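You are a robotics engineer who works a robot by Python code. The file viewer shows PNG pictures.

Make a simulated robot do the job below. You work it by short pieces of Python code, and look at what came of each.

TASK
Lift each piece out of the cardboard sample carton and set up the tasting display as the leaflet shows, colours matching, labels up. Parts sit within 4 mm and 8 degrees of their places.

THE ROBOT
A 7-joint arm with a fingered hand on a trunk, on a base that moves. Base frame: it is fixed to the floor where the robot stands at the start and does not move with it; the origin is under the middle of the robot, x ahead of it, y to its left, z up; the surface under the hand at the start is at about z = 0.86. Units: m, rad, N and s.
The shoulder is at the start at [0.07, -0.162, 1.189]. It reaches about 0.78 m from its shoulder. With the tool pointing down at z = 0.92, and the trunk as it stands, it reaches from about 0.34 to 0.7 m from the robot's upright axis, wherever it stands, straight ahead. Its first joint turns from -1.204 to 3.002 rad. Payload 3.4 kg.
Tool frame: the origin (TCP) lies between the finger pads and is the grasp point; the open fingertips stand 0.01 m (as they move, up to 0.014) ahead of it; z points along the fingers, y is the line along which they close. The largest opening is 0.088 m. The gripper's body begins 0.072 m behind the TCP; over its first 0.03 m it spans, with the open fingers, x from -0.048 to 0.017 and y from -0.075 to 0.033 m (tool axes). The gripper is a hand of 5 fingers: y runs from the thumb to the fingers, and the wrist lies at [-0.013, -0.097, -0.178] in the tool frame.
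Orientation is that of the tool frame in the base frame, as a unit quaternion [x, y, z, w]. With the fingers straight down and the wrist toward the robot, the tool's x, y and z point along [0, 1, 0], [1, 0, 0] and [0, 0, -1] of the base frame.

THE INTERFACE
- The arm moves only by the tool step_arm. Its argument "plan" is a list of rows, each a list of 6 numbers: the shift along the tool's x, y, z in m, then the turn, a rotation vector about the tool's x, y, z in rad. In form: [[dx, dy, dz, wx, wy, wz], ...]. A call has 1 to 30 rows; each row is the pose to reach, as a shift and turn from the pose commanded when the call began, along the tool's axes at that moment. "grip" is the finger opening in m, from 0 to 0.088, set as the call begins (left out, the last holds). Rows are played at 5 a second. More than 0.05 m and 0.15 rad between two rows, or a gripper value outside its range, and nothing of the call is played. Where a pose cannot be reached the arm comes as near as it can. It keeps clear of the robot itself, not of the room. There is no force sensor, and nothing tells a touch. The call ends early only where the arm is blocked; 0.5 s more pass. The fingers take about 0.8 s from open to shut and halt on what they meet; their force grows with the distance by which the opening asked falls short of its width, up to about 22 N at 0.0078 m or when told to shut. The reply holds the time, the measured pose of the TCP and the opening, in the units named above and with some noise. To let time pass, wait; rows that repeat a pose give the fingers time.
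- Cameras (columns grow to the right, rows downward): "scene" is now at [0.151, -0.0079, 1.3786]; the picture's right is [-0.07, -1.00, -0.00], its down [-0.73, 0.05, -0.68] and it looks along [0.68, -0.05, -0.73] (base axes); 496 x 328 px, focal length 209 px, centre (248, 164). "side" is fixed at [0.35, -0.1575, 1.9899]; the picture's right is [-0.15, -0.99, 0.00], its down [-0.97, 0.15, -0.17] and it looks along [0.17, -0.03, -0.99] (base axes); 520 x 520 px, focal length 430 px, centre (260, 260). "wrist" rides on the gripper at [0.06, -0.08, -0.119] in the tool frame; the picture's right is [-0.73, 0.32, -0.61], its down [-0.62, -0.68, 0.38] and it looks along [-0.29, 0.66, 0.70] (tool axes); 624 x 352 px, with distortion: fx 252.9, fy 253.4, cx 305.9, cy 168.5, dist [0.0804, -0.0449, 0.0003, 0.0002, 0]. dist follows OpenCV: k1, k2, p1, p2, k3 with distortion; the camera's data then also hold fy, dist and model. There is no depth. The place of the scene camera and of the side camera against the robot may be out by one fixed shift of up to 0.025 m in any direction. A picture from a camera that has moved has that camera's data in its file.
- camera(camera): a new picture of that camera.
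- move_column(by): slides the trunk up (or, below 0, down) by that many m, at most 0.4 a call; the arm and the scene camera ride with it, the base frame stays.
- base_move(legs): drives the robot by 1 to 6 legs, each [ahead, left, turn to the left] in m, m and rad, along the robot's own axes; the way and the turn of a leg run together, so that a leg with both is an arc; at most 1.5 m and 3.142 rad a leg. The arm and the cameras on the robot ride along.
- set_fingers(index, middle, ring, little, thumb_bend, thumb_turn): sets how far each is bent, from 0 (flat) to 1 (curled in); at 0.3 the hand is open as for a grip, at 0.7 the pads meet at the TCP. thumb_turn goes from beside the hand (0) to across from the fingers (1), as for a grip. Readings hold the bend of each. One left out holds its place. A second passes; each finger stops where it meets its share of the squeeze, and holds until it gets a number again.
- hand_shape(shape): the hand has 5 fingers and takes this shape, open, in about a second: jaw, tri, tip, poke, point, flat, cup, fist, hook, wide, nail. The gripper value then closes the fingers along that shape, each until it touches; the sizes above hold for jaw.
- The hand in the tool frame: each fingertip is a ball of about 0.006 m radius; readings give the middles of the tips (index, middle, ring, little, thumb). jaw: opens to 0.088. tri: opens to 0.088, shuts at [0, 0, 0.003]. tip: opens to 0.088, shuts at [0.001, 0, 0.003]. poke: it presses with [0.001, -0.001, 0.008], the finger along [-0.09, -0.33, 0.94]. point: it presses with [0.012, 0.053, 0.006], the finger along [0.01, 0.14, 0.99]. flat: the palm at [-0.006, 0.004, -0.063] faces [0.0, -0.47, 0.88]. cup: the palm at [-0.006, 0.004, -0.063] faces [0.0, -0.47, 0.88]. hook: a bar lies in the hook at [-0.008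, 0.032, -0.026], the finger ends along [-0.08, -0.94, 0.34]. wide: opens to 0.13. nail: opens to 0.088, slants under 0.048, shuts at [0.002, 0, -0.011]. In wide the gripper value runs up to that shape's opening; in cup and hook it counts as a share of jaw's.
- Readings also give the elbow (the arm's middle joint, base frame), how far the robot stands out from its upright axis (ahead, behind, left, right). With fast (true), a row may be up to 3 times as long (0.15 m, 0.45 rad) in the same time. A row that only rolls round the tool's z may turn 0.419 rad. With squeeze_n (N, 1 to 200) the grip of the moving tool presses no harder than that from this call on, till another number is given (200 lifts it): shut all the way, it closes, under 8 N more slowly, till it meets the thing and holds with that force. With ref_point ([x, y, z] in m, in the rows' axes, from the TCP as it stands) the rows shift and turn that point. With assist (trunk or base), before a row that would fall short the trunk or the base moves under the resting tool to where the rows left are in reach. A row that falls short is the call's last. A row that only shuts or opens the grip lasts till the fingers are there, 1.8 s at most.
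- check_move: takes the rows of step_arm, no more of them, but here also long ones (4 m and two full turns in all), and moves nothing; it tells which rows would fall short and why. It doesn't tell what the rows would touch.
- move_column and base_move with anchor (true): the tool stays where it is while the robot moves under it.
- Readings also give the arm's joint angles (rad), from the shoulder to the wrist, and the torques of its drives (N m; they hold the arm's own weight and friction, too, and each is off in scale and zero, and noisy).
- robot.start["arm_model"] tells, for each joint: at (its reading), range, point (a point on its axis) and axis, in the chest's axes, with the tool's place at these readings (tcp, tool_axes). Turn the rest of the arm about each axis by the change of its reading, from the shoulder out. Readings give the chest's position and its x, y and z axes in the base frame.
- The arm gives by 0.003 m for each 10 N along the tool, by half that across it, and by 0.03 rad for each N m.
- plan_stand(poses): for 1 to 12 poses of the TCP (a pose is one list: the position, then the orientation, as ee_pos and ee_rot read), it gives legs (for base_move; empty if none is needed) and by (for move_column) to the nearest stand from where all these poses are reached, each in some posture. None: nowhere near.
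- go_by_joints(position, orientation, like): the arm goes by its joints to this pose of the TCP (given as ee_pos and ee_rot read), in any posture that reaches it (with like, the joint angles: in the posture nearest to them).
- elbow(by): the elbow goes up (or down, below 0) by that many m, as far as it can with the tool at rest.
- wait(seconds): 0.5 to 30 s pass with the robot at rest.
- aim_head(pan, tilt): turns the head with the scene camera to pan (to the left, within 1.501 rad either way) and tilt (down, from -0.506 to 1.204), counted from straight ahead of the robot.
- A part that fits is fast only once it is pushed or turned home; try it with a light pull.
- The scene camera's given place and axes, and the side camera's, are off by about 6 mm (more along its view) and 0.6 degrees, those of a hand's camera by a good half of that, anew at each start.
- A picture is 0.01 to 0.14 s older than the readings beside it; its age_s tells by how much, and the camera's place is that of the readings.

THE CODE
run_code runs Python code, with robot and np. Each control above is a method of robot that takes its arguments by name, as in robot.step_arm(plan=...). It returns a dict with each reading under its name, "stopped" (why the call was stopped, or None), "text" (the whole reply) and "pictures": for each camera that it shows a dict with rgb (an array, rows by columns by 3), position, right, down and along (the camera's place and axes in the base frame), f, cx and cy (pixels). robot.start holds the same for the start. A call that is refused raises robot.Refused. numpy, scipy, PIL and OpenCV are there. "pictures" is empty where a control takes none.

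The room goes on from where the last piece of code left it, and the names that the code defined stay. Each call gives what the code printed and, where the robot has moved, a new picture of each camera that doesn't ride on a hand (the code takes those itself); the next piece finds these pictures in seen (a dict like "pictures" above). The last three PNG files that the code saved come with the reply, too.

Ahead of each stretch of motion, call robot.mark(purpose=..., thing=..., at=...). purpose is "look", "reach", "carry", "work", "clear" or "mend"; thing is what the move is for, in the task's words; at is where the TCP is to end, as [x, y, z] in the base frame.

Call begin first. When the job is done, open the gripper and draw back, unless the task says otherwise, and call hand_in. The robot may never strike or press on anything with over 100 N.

Request:
begin()

```text
The code runs in /workdir/runs/start0.
time_s: 0.0
ee_pos: [0.2971, 0.1532, 1.1929]
ee_rot: [0.707, 0.707, 0.001, 0.0]
gripper_width: 0.0875
shape: jaw
bend: [0.3, 0.3, 0.3, 0.3, 0.3, 0.97]
fingertips: [[0.0045, 0.0488, 0.0023], [-0.0091, 0.0502, 0.0024], [-0.0234, 0.0498, 0.0007], [-0.0359, 0.048, -0.0158], [0.0001, -0.0496, 0.0007]]
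joint angles: [2.552, -0.08, -1.597, 1.92, -1.272, 1.41, -1.171]
joint torques: [6.07, 4.97, 2.74, -3.07, -0.44, 0.14, -0.01]
elbow: [0.2402, -0.1085, 1.4456]
trunk travel left (down, up): [-0.675, 0.265]
robot x, y, heading: [-0.002, 0.0014, -0.001]
stands out: [0.361, 0.261, 0.261, 0.261]
chest position: [0.0, -0.0007, 1.1892]
chest axes: [[1.0, 0.0, -0.0003], [0.0, 1.0, 0.0004], [0.0003, -0.0004, 1.0]]
head pan, tilt: [-0.072, 0.819]
at 0 s; pictures: scene, side
```

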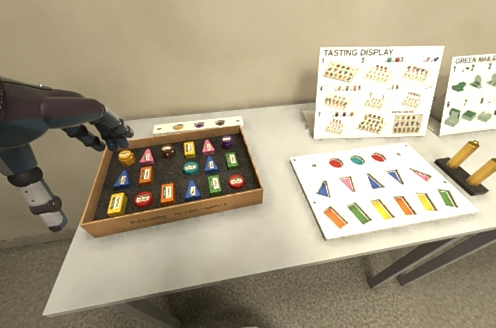

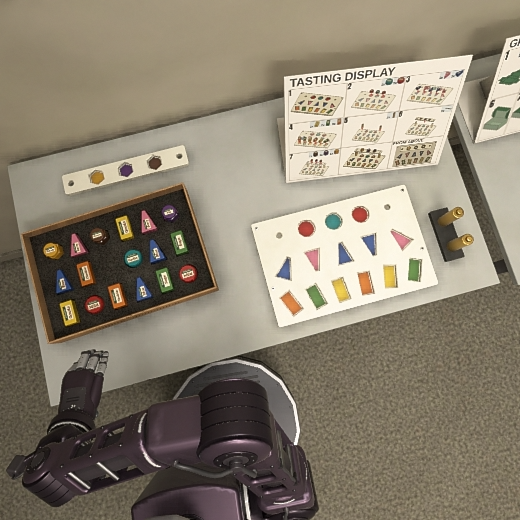

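```python
import numpy as np, cv2, os
from PIL import Image
print(robot.start.keys())
for k,v in robot.start.items():
    if k not in('pictures','text'): print(k,v)
P=robot.start['pictures']
for c,p in P.items():
    print(c,{k:v for k,v in p.items() if k!='rgb'})
def up(im,box,s,name):
    x0,y0,x1,y1=box
    Image.fromarray(im[y0:y1,x0:x1]).resize((int((x1-x0)*s),int((y1-y0)*s)),Image.LANCZOS).save(name)
up(P['side']['rgb'],(270,45,480,195),6,'a.png')
up(P['scene']['rgb'],(305,35,455,145),8,'b.png')
up(P['side']['rgb'],(10,135,230,350),5,'c.png')
print(os.getcwd(), os.listdir('.'))
```

```text
dict_keys(['stopped', 'text', 'time_s', 'ee_pos', 'ee_rot', 'gripper_width', 'shape', 'bend', 'fingertips', 'joint angles', 'joint torques', 'elbow', 'trunk travel left (down, up)', 'robot x, y, heading', 'stands out', 'chest position', 'chest axes', 'head pan, tilt', 'pictures', 'arm_model'])
stopped None
time_s 0.0
ee_pos [0.2971, 0.1532, 1.1929]
ee_rot [0.707, 0.707, 0.001, 0.0]
gripper_width 0.0875
shape jaw
bend [0.3, 0.3, 0.3, 0.3, 0.3, 0.97]
fingertips [[0.0045, 0.0488, 0.0023], [-0.0091, 0.0502, 0.0024], [-0.0234, 0.0498, 0.0007], [-0.0359, 0.048, -0.0158], [0.0001, -0.0496, 0.0007]]
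joint angles [2.552, -0.08, -1.597, 1.92, -1.272, 1.41, -1.171]
joint torques [6.07, 4.97, 2.74, -3.07, -0.44, 0.14, -0.01]
elbow [0.2402, -0.1085, 1.4456]
trunk travel left (down, up) [-0.675, 0.265]
robot x, y, heading [-0.002, 0.0014, -0.001]
stands out [0.361, 0.261, 0.261, 0.261]
chest position [0.0, -0.0007, 1.1892]
chest axes [[1.0, 0.0, -0.0003], [0.0, 1.0, 0.0004], [0.0003, -0.0004, 1.0]]
head pan, tilt [-0.072, 0.819]
arm_model {'at': [2.5515, -0.08046, -1.59715, 1.91951, -1.27217, 1.40988, -1.17042], 'range': [[-1.15192, 2.96706], [-0.40143, 2.56563], [-2.56563, 2.56563], [0.03491, 2.51327], [-2.86234, 2.86234], [-1.41372, 1.41372], [-3.00197, 3.00197]], 'point': [[0.0697, -0.0947, 0.0001], [0.0697, -0.1612, 0.0001], [0.1211, -0.1537, 0.0768], [0.2403, -0.1079, 0.2536], [0.2374, -0.0201, 0.245], [0.1999, 0.1413, 0.1811], [0.233, 0.1413, 0.1372]], 'axis': [[0.0, -1.0, 0.0004], [0.831, -0.0002, -0.5562], [0.5544, 0.0806, 0.8283], [-0.8319, 0.0264, 0.5543], [-0.2109, 0.9089, -0.3598], [-0.7353, -0.39, -0.5542], [0.602, -0.0002, -0.7985]], 'slides': [False, False, False, False, False, False, False], 'tcp': [0.2968, 0.1538, 0.0033], 'tool_axes': [[0.0, 1.0, -0.0003], [1.0, 0.0, 0.0002], [0.0002, -0.0003, -1.0]]}
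scene {'position': array([ 0.151 , -0.0079,  1.3786]), 'right': array([-7.230e-02, -9.974e-01, -4.000e-04]), 'down': array([-0.7281,  0.053 , -0.6835]), 'along': array([ 0.6817, -0.0492, -0.73  ]), 'f': 208.8, 'cx': 248.0, 'cy': 164.0, 'age_s': 0.026}
wrist {'position': array([0.2167, 0.213 , 1.3097]), 'right': array([ 0.3226, -0.7263,  0.607 ]), 'down': array([-0.6808, -0.6236, -0.3843]), 'along': array([ 0.6577, -0.2893, -0.6956]), 'f': 252.9, 'cx': 305.9, 'cy': 168.5, 'fy': 253.4, 'dist': array([ 0.0804, -0.0449,  0.0003,  0.0002,  0.    ]), 'model': 'radial', 'age_s': 0.034}
side {'position': array([ 0.35  , -0.1575,  1.9899]), 'right': array([-0.1543, -0.988 ,  0.    ]), 'down': array([-0.9733,  0.152 , -0.1719]), 'along': array([ 0.1698, -0.0265, -0.9851]), 'f': 430.0, 'cx': 260.0, 'cy': 260.0, 'age_s': 0.052}
/workdir/runs/start0 ['now.json', '.link', '.new', 'a.png', '.mark', 'c.png', '.shown', 'printed.txt', 'pics', 'b.png']
at 0 s; pictures: a.png, b.png, c.png
```

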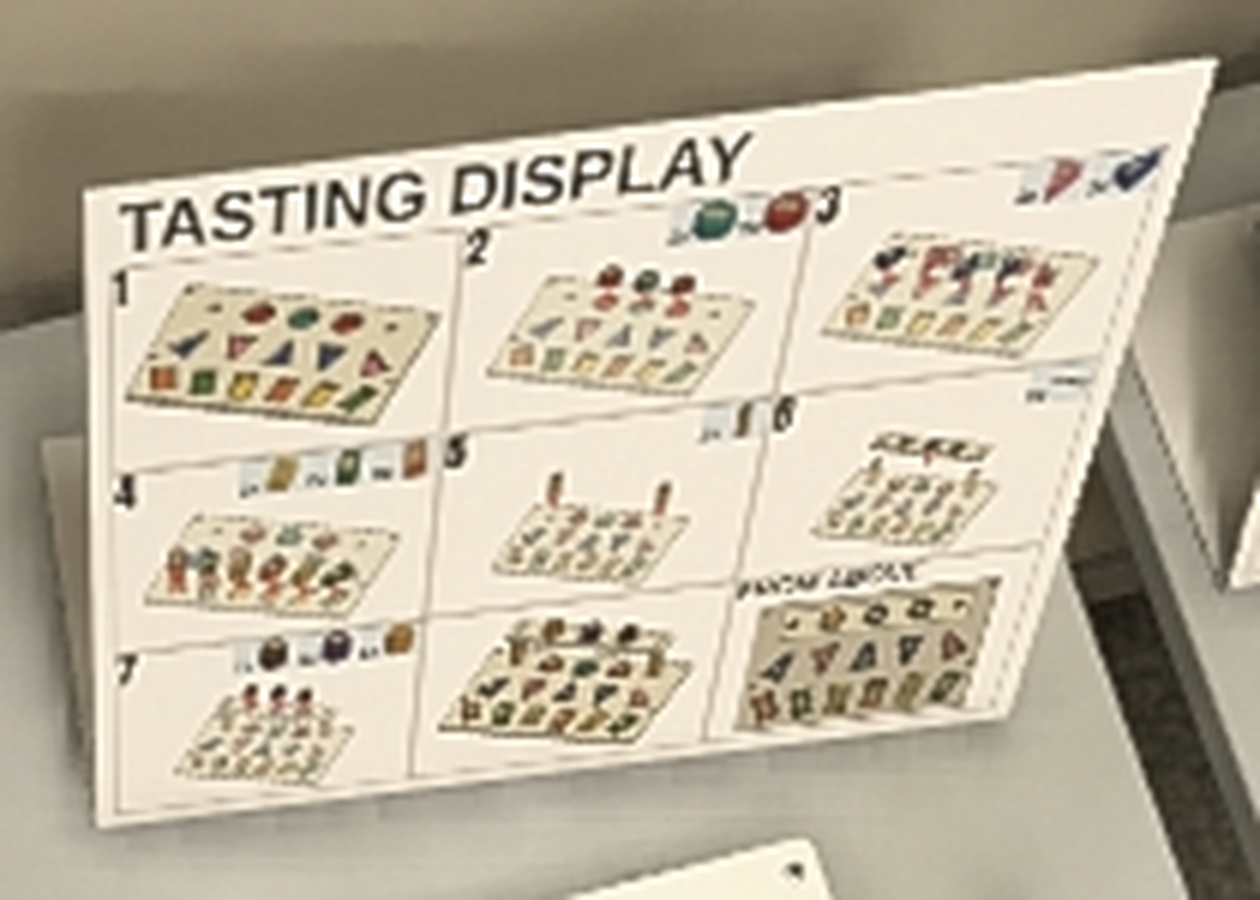

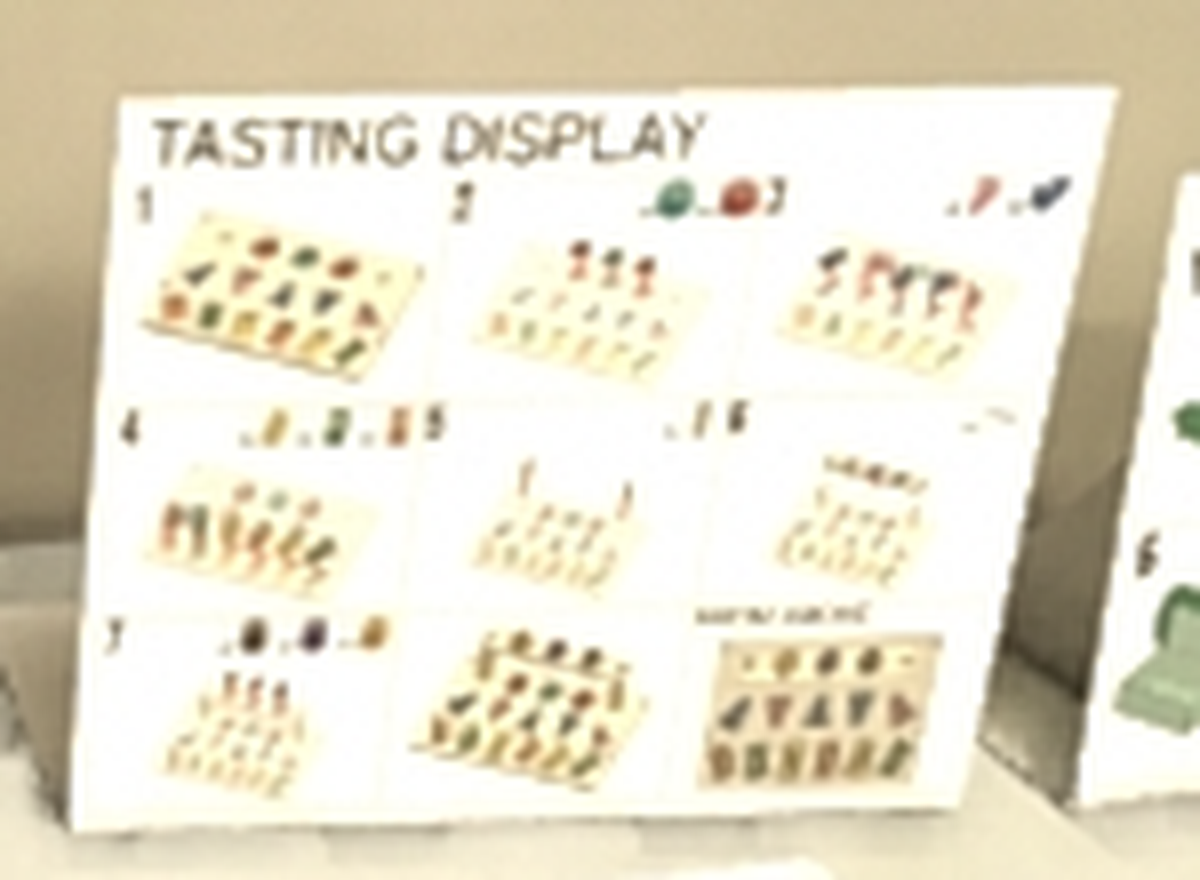

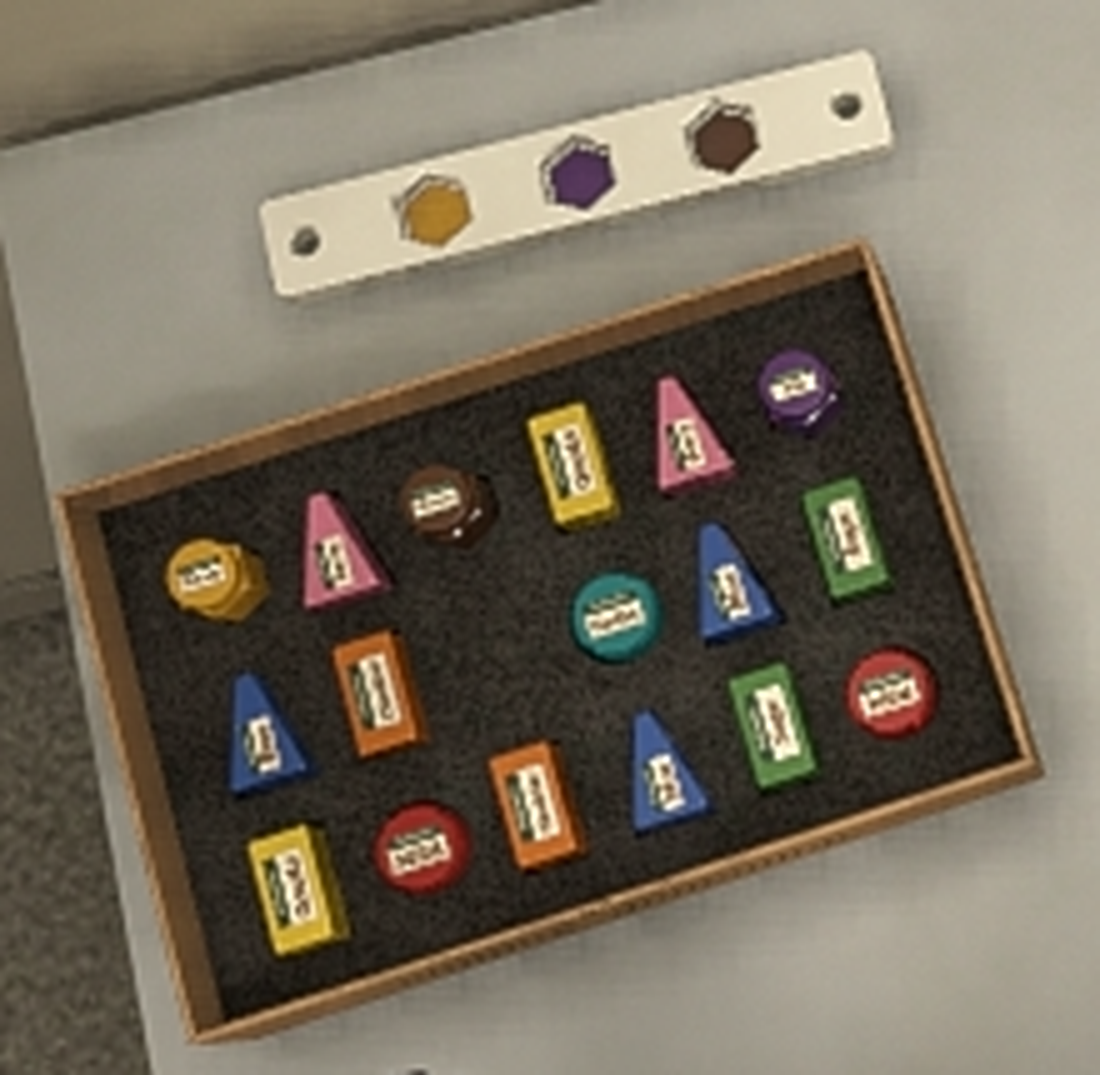

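```python
up(P['side']['rgb'],(240,170,500,345),5,'a.png')
Image.fromarray(P['wrist']['rgb']).resize((1248,704),Image.LANCZOS).save('b.png')
up(P['scene']['rgb'],(280,130,496,250),6,'c.png')
print(open('now.json').read()[:1000]); print(os.listdir('pics'))
```

```text
{"scene": "pics/001_scene", "side": "pics/001_side"}
['001_scene.png', '000_scene.png', '000_wrist.json', '000_scene.json', '001_side.png', '001_side.json', '000_wrist.png', '000_side.json', '001_scene.json', '000_side.png']
at 0 s; pictures: a.png, b.png, c.png
```

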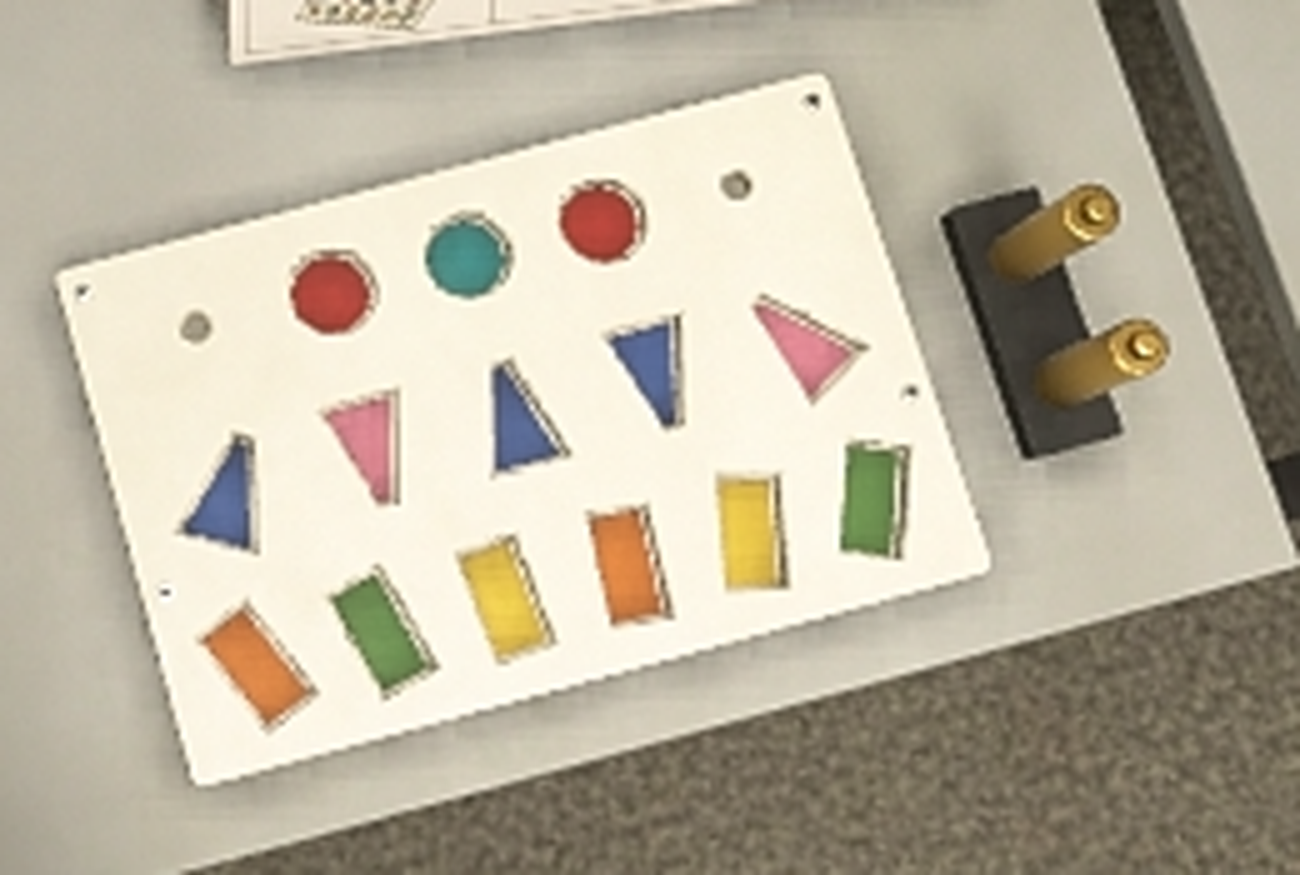

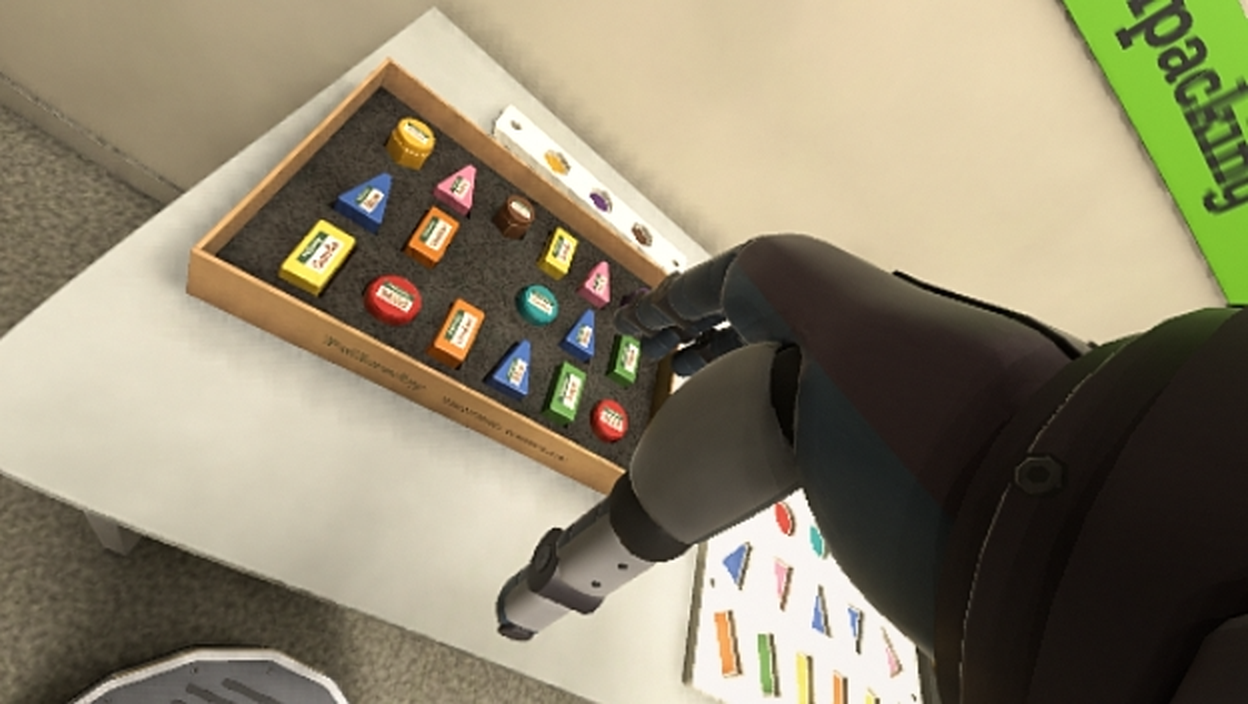

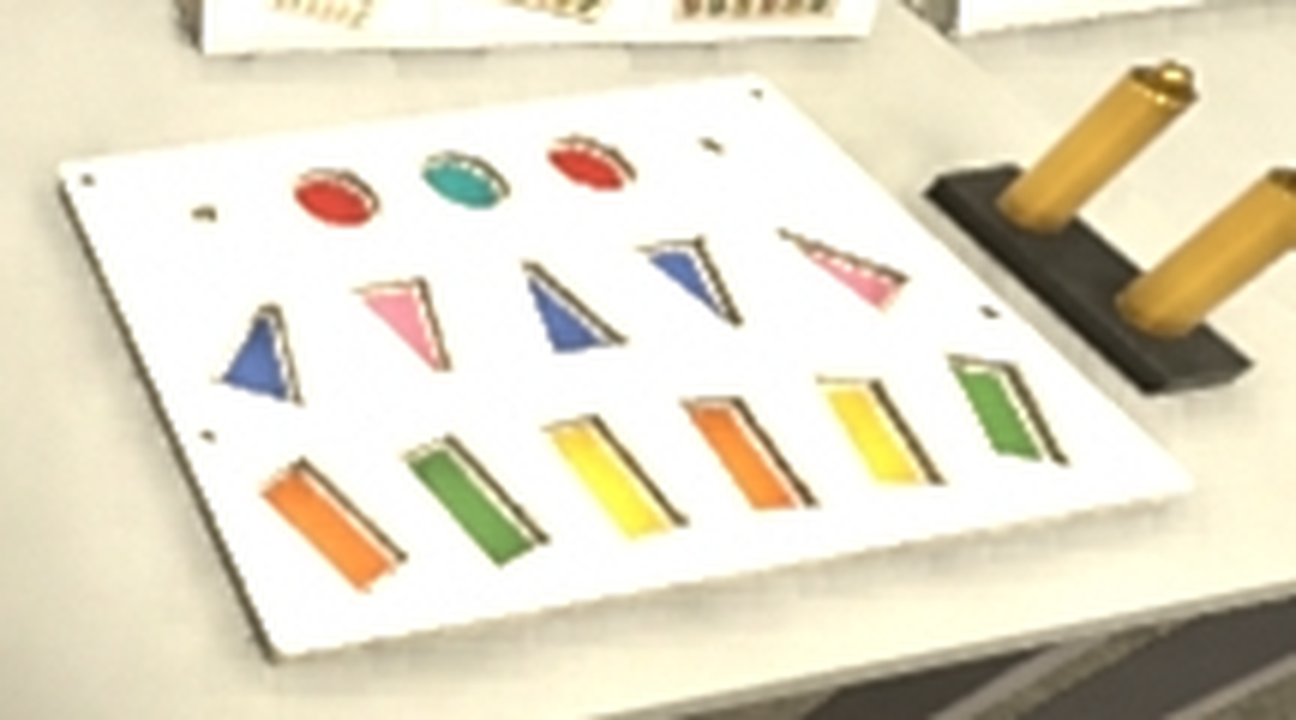

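```python
import time
from scipy.spatial.transform import Rotation as Rot
from scipy.optimize import least_squares
def grab(c,n=1):
    ims=[];rs=[]
    for i in range(n):
        r=robot.camera(camera=c); p=r['pictures'][c]; ims.append(p['rgb'].astype(np.float32)); rs.append(r)
    p=dict(p); p['rgb']=np.clip(np.mean(ims,0)+.5,0,255).astype(np.uint8); p['f32']=np.mean(ims,0)
    p['rs']=rs
    return p
S0=grab('side',8); C0=grab('scene',8); W0=grab('wrist',8)
for r in W0['rs']:
    print(r['time_s'],r['ee_pos'],r['ee_rot'],r['robot x, y, heading'],r['pictures']['wrist']['position'],r['pictures']['wrist']['along'])
for r in C0['rs']:
    print(r['pictures']['scene']['position'],r['pictures']['scene']['along'])
print(r['text'])
up(S0['rgb'],(10,135,230,350),5,'a.png')
up(W0['rgb'],(80,20,360,260),5,'b.png')
up(C0['rgb'],(70,105,275,245),6,'c.png')
```

```text
Traceback (most recent call last):
  File "code3", line 14, in <module>
    print(r['time_s'],r['ee_pos'],r['ee_rot'],r['robot x, y, heading'],r['pictures']['wrist']['position'],r['pictures']['wrist']['along'])
          ~^^^^^^^^^^
KeyError: 'time_s'
at 0 s; pictures: none, as the robot has not moved
```

```python
print(r.keys()); print(r['text'])
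for r in W0['rs']+C0['rs']:
    p=list(r['pictures'].values())[0]; print(p['position'],p['along'],p['right'],p['age_s'])
up(S0['rgb'],(10,135,230,350),5,'a.png')
up(W0['rgb'],(80,20,360,260),5,'b.png')
up(C0['rgb'],(70,105,275,245),6,'c.png')
print([m for m in dir(robot) if not m.startswith('_')])
```

```text
dict_keys(['stopped', 'text', 'taken', 'pictures'])
taken
[0.2167 0.213  1.3097] [ 0.6577 -0.2893 -0.6956] [ 0.3226 -0.7263  0.607 ] 0.034
[0.2167 0.213  1.3097] [ 0.6577 -0.2893 -0.6956] [ 0.3226 -0.7263  0.607 ] 0.034
[0.2167 0.213  1.3097] [ 0.6577 -0.2893 -0.6956] [ 0.3226 -0.7263  0.607 ] 0.034
[0.2167 0.213  1.3097] [ 0.6577 -0.2893 -0.6956] [ 0.3226 -0.7263  0.607 ] 0.034
[0.2167 0.213  1.3097] [ 0.6577 -0.2893 -0.6956] [ 0.3226 -0.7263  0.607 ] 0.034
[0.2167 0.213  1.3097] [ 0.6577 -0.2893 -0.6956] [ 0.3226 -0.7263  0.607 ] 0.034
[0.2167 0.213  1.3097] [ 0.6577 -0.2893 -0.6956] [ 0.3226 -0.7263  0.607 ] 0.034
[0.2167 0.213  1.3097] [ 0.6577 -0.2893 -0.6956] [ 0.3226 -0.7263  0.607 ] 0.034
[ 0.151  -0.0079  1.3786] [ 0.6817 -0.0492 -0.73  ] [-7.230e-02 -9.974e-01 -4.000e-04] 0.026
[ 0.151  -0.0079  1.3786] [ 0.6817 -0.0492 -0.73  ] [-7.230e-02 -9.974e-01 -4.000e-04] 0.026
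[ 0.151  -0.0079  1.3786] [ 0.6817 -0.0492 -0.73  ] [-7.230e-02 -9.974e-01 -4.000e-04] 0.026
[ 0.151  -0.0079  1.3786] [ 0.6817 -0.0492 -0.73  ] [-7.230e-02 -9.974e-01 -4.000e-04] 0.026
[ 0.151  -0.0079  1.3786] [ 0.6817 -0.0492 -0.73  ] [-7.230e-02 -9.974e-01 -4.000e-04] 0.026
[ 0.151  -0.0079  1.3786] [ 0.6817 -0.0492 -0.73  ] [-7.230e-02 -9.974e-01 -4.000e-04] 0.026
[ 0.151  -0.0079  1.3786] [ 0.6817 -0.0492 -0.73  ] [-7.230e-02 -9.974e-01 -4.000e-04] 0.026
[ 0.151  -0.0079  1.3786] [ 0.6817 -0.0492 -0.73  ] [-7.230e-02 -9.974e-01 -4.000e-04] 0.026
['Refused', 'start']
at 0 s; pictures: a.png, b.png, c.png
```

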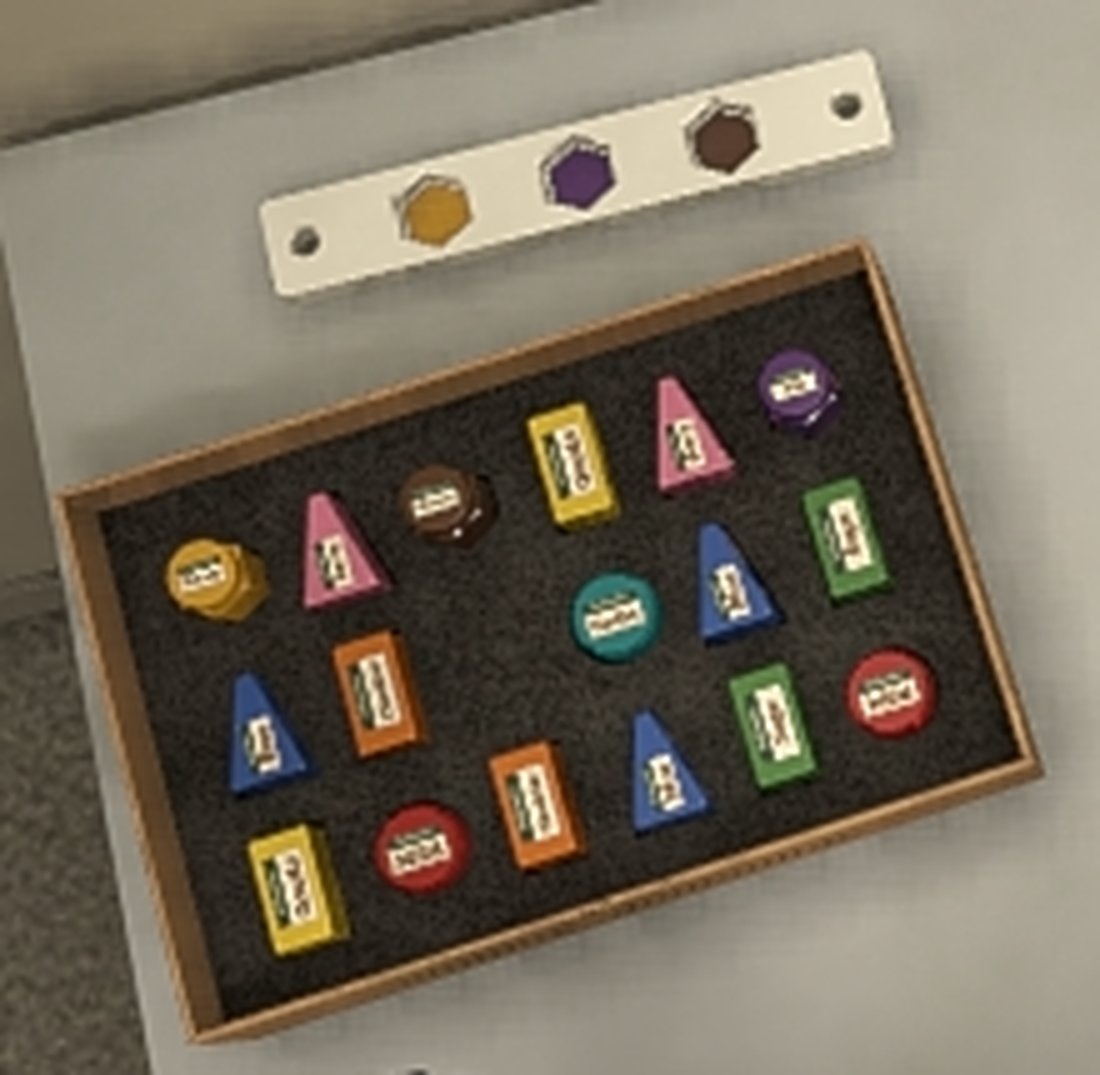

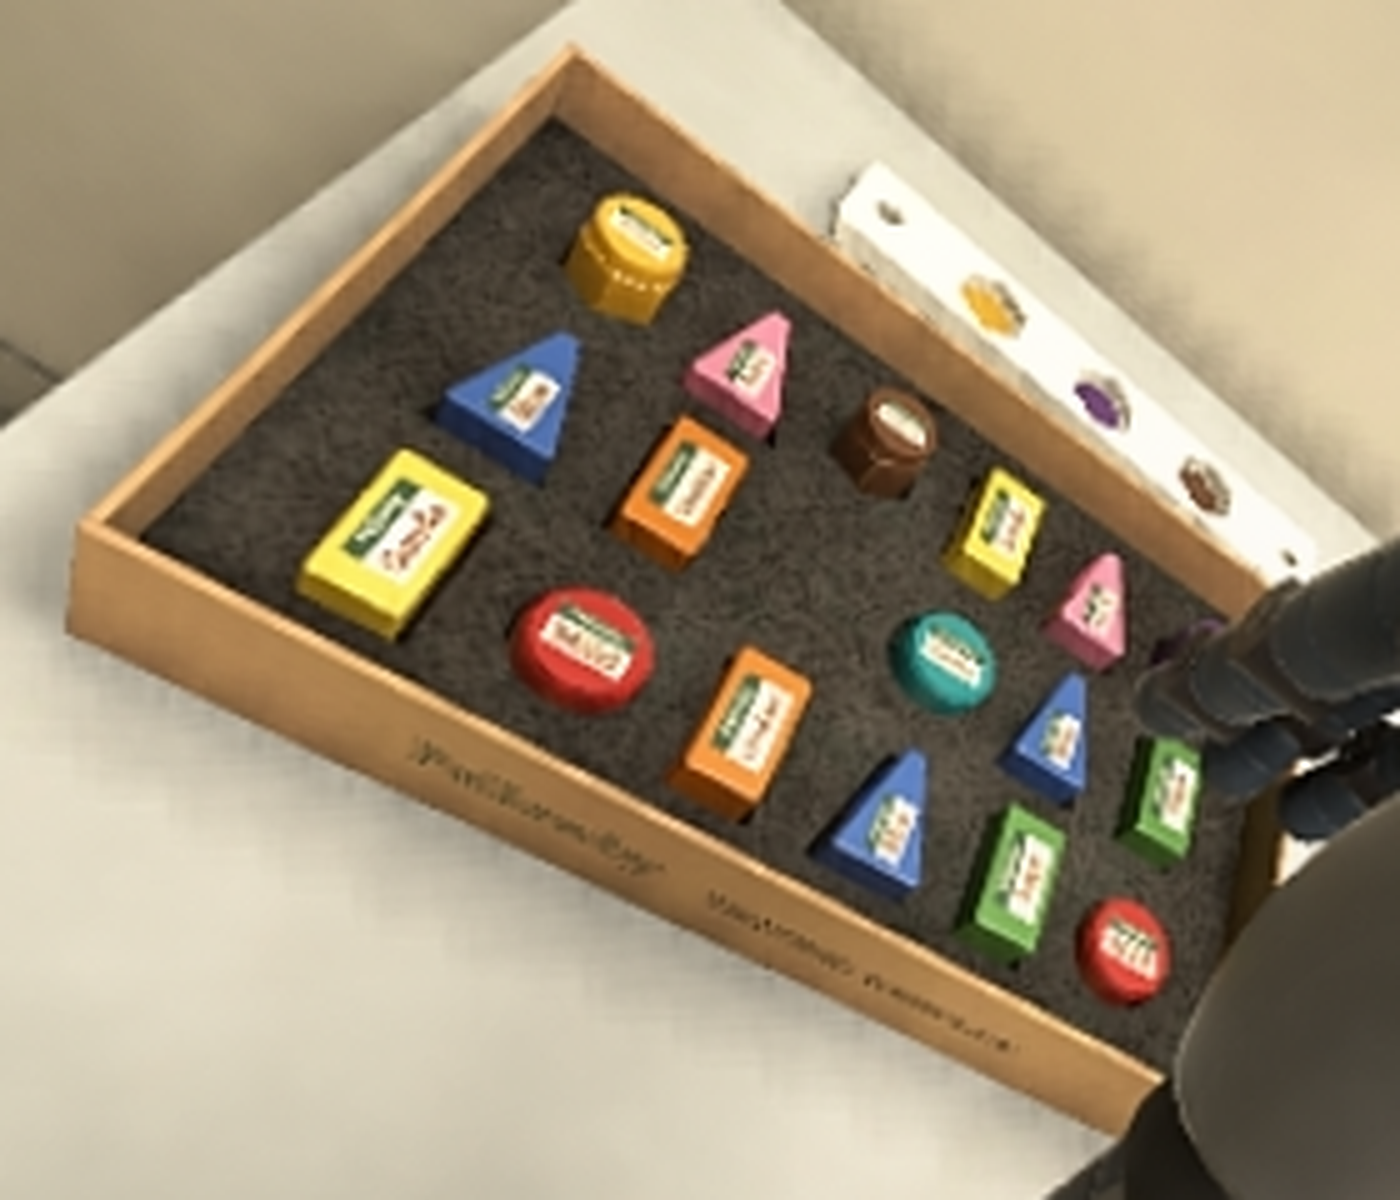

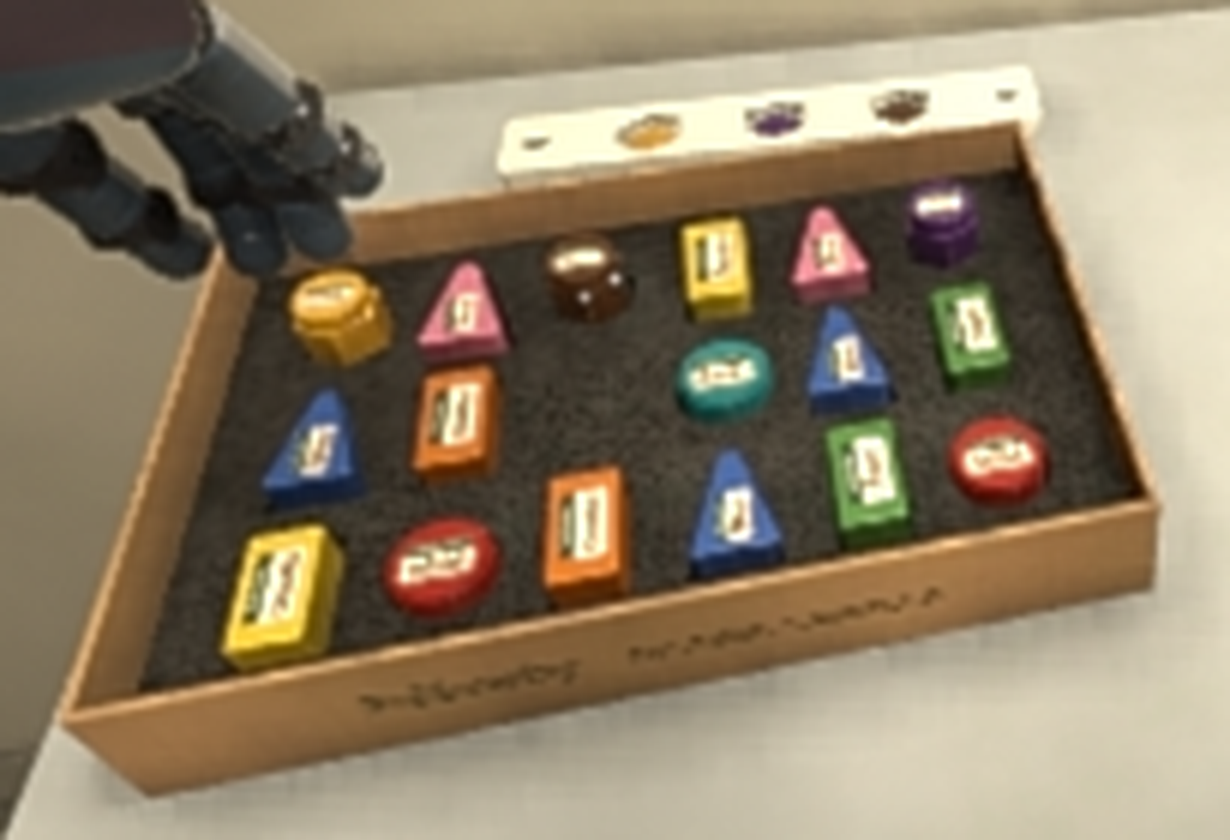

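```python
class Cam:
    def __init__(s,p):
        s.pos=np.array(p['position'],float); R=np.array([p['right'],p['down'],p['along']],float).T
        s.R=Rot.from_matrix(R).as_matrix(); s.f=p['f']; s.fy=p.get('fy',p['f']); s.cx=p['cx']; s.cy=p['cy']
        s.dist=np.array(p.get('dist',np.zeros(5)),float); s.rgb=p.get('rgb')
    def moved(s,d):
        import copy; c=copy.copy(s); c.pos=s.pos+d[:3]; c.R=Rot.from_rotvec(d[3:6]).as_matrix()@s.R; return c
    def proj(s,X):
        X=np.asarray(X,float); q=(X-s.pos)@s.R; x=q[...,0]/q[...,2]; y=q[...,1]/q[...,2]
        k1,k2,p1,p2,k3=s.dist; r2=x*x+y*y; k=1+k1*r2+k2*r2*r2+k3*r2**3
        xd=x*k+2*p1*x*y+p2*(r2+2*x*x); yd=y*k+p1*(r2+2*y*y)+2*p2*x*y
        return np.stack([s.f*xd+s.cx,s.fy*yd+s.cy],-1)
    def ray(s,uv):
        uv=np.asarray(uv,float); xd=(uv[...,0]-s.cx)/s.f; yd=(uv[...,1]-s.cy)/s.fy; x=xd.copy(); y=yd.copy()
        k1,k2,p1,p2,k3=s.dist
        for i in range(25):
            r2=x*x+y*y; k=1+k1*r2+k2*r2*r2+k3*r2**3
            x=(xd-2*p1*x*y-p2*(r2+2*x*x))/k; y=(yd-p1*(r2+2*y*y)-2*p2*x*y)/k
        d=np.stack([x,y,np.ones_like(x)],-1)@s.R.T
        return d/np.linalg.norm(d,axis=-1,keepdims=True)
    def onz(s,uv,z):
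        d=s.ray(uv); t=(z-s.pos[2])/d[...,2]; return s.pos+d*t[...,None]
cs,cc,cw=Cam(S0),Cam(C0),Cam(W0)
def sA(u,v): return (10+u/5,135+v/5)
def sB(u,v): return (240+u/5,170+v/5)
def wA(u,v): return (80+u/5,20+v/5)
def w2(u,v): return (u/2,v/2)
def cA(u,v): return (70+u/6,105+v/6)
def cB(u,v): return (280+u/6,130+v/6)
obs={
'cFL':dict(s=sA(57,497),w=wA(573,45)),
'cNL':dict(s=sA(193,1041),w=wA(80,520),c=cA(62,717)),
'cNR':dict(s=sA(1043,770),c=cA(1160,505)),
'cFR':dict(s=sA(865,238),c=cA(1030,120)),
'cNLb':dict(w=wA(66,632),c=cA(148,797)),
'red1':dict(s=sA(418,848),w=wA(587,640),c=cA(438,560)),
'red2':dict(s=sA(889,692),w=wA(1130,945),c=cA(998,453)),
'teal':dict(s=sA(613,615),w=wA(948,653),c=cA(722,370)),
'amber':dict(s=sA(200,573),w=wA(640,228),c=cA(325,293)),
'brown':dict(s=sA(434,497),w=wA(903,420),c=cA(578,258)),
'purple':dict(s=sA(792,383),c=cA(938,203)),
'y1':dict(s=sA(285,888),w=wA(400,530),c=cA(277,590)),
'o1':dict(s=sA(531,803),w=wA(752,720),c=cA(583,522)),
'g1':dict(s=sA(770,722),w=wA(1022,870),c=cA(868,470)),
'y2':dict(s=sA(568,464),w=wA(1005,522),c=cA(715,258)),
'shL':dict(s=sA(305,241),w=wA(890,211),c=cA(536,143)),
'shR':dict(s=sA(846,105),w=wA(1289,556),c=cA(1006,95)),
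'hL':dict(s=sB(196,326),c=cB(204,213)),
'hR':dict(s=sB(736,184),c=cB(712,146)),
'scFL':dict(s=sB(83,290),c=cB(87,180)),
'scFR':dict(s=sB(813,100),c=cB(757,93)),
'scL':dict(s=sB(165,592),c=cB(208,436),w=w2(712,582)),
'scR':dict(s=sB(911,391),c=cB(990,312)),
'bNL':dict(s=sB(197,788),c=cB(278,652),w=w2(692,684)),
'bNR':dict(s=sB(993,570),c=cB(1197,487)),
'p1top':dict(s=sB(1096,208),c=cB(1175,72)),
'p2top':dict(s=sB(1145,345)),
'tFL':dict(s=(8.5,165.5),w=w2(436,8)),
'tNL':dict(s=(50,405.5),c=(43.5,316)),
}
obs={k:v for k,v in obs.items() if len(v)>1}
names=list(obs)
def res(x):
    sh=x[18:21]
    cams=dict(s=cs.moved(x[0:6]+np.r_[sh,0,0,0]),c=cc.moved(x[6:12]+np.r_[sh,0,0,0]),w=cw.moved(x[12:18]))
    r=[]
    for i,n in enumerate(names):
        X=x[21+3*i:24+3*i]
        for k,uv in obs[n].items(): r+=list((cams[k].proj(X)-uv)/0.4)
    r+=list(x[0:3]/.005)+list(x[3:6]/.008)+list(x[6:9]/.005)+list(x[9:12]/.008)+list(x[12:15]/.003)+list(x[15:18]/.005)+list(sh/.015)
    return np.array(r)
x0=np.r_[np.zeros(21),np.concatenate([cs.onz(obs[n]['s'],.88) if 's' in obs[n] else cc.onz(obs[n]['c'],.86) for n in names])]
so=least_squares(res,x0,loss='soft_l1'); x=so.x
np.set_printoptions(precision=4,suppress=True,linewidth=160)
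print(x[:21],np.sqrt(np.mean(so.fun**2)))
for i,n in enumerate(names): print(n,x[21+3*i:24+3*i])
print(np.abs(W0['rs'][0]['pictures']['wrist']['rgb'].astype(int)-W0['rs'][3]['pictures']['wrist']['rgb']).mean())
```

```text
[-0.002   0.0003  0.0009  0.0027  0.0099 -0.0015  0.0016  0.     -0.0026  0.0004 -0.0059  0.0029  0.0001 -0.0001  0.0005 -0.0011  0.0009 -0.0002 -0.0035
  0.0034 -0.0251] 0.5982262675853827
cFL [0.6685 0.3943 0.9265]
cNL [0.3939 0.3502 0.9244]
cNR [ 0.4586 -0.0667  0.9285]
cFR [ 0.74   -0.0184  0.9228]
cNLb [0.3904 0.3487 0.8651]
red1 [0.4704 0.2425 0.9033]
red2 [0.5114 0.0032 0.9038]
teal [0.5721 0.1356 0.9027]
amber [0.6199 0.3297 0.9232]
brown [0.6403 0.2114 0.922 ]
purple [0.6713 0.029  0.9207]
y1 [0.4604 0.3054 0.9047]
o1 [0.4832 0.1835 0.907 ]
g1 [0.5054 0.0628 0.9054]
y2 [0.6514 0.148  0.9072]
shL [0.8025 0.282  0.876 ]
shR [ 0.8335 -0.0109  0.875 ]
hL [ 0.5778 -0.2397  0.8753]
hR [ 0.609  -0.5324  0.8738]
scFL [ 0.606  -0.1847  0.875 ]
scFR [ 0.6475 -0.5812  0.8751]
scL [ 0.4431 -0.2018  0.8773]
scR [ 0.4862 -0.5981  0.8763]
bNL [ 0.3449 -0.2012  0.876 ]
bNR [ 0.3892 -0.6196  0.8752]
p1top [ 0.5471 -0.6656  0.9715]
tFL [0.8863 0.4517 0.8587]
tNL [0.2433 0.3972 0.8422]
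8.048828125
at 0 s; pictures: none, as the robot has not moved
```

```python
sh=x[18:21]
S0=grab('side',24); C0=grab('scene',24); W0=grab('wrist',24)
cs1=Cam(S0).moved(x[0:6]+np.r_[sh,0,0,0]); cc1=Cam(C0).moved(x[6:12]+np.r_[sh,0,0,0]); cw1=Cam(W0).moved(x[12:18])
dS=x[0:6]+np.r_[sh,0,0,0]; dC=x[6:12]+np.r_[sh,0,0,0]
def frame(o,deg):
    a=np.radians(deg); return np.array(o,float),np.array([np.cos(a),np.sin(a)]),np.array([-np.sin(a),np.cos(a)])
def rect(cam,o,deg,z,ur,vr,res=0.0004,grid=0.02,img=None):
    # top view: up = +u (ahead), left = +v
    o,eu,ev=frame(o,deg)
    us=np.arange(ur[1],ur[0],-res)-res/2; vs=np.arange(vr[1],vr[0],-res)-res/2
    U,V=np.meshgrid(us,vs,indexing='ij')
    X=np.concatenate([o+U[...,None]*eu+V[...,None]*ev,np.full(U.shape+(1,),z)],-1)
    uv=(cam.proj(X)-0.5).astype(np.float32)
    im=cv2.remap(cam.rgb if img is None else img,uv[...,0],uv[...,1],cv2.INTER_CUBIC)
    if grid:
        im=im.copy()
        for u in np.arange(np.ceil(ur[0]/grid),np.floor(ur[1]/grid)+1)*grid:
            for v in np.arange(np.ceil(vr[0]/grid),np.floor(vr[1]/grid)+1)*grid:
                p=(int(round((vr[1]-v)/res-.5)),int(round((ur[1]-u)/res-.5)))
                cv2.drawMarker(im,p,(0,255,255) if abs(u)+abs(v)>1e-6 else (255,0,255),cv2.MARKER_CROSS,5,1)
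    return im
Image.fromarray(rect(cs1,(0.565,0.165),9.1,0.905,(-.16,.16),(-.23,.23))).save('a.png')
Image.fromarray(rect(cs1,(0.495,-0.396),6.05,0.875,(-.16,.16),(-.33,.23))).save('b.png')
up(S0['rgb'],(0,300,400,520),3.5,'c.png')
```

```text
at 0 s; pictures: a.png, b.png, c.png
```

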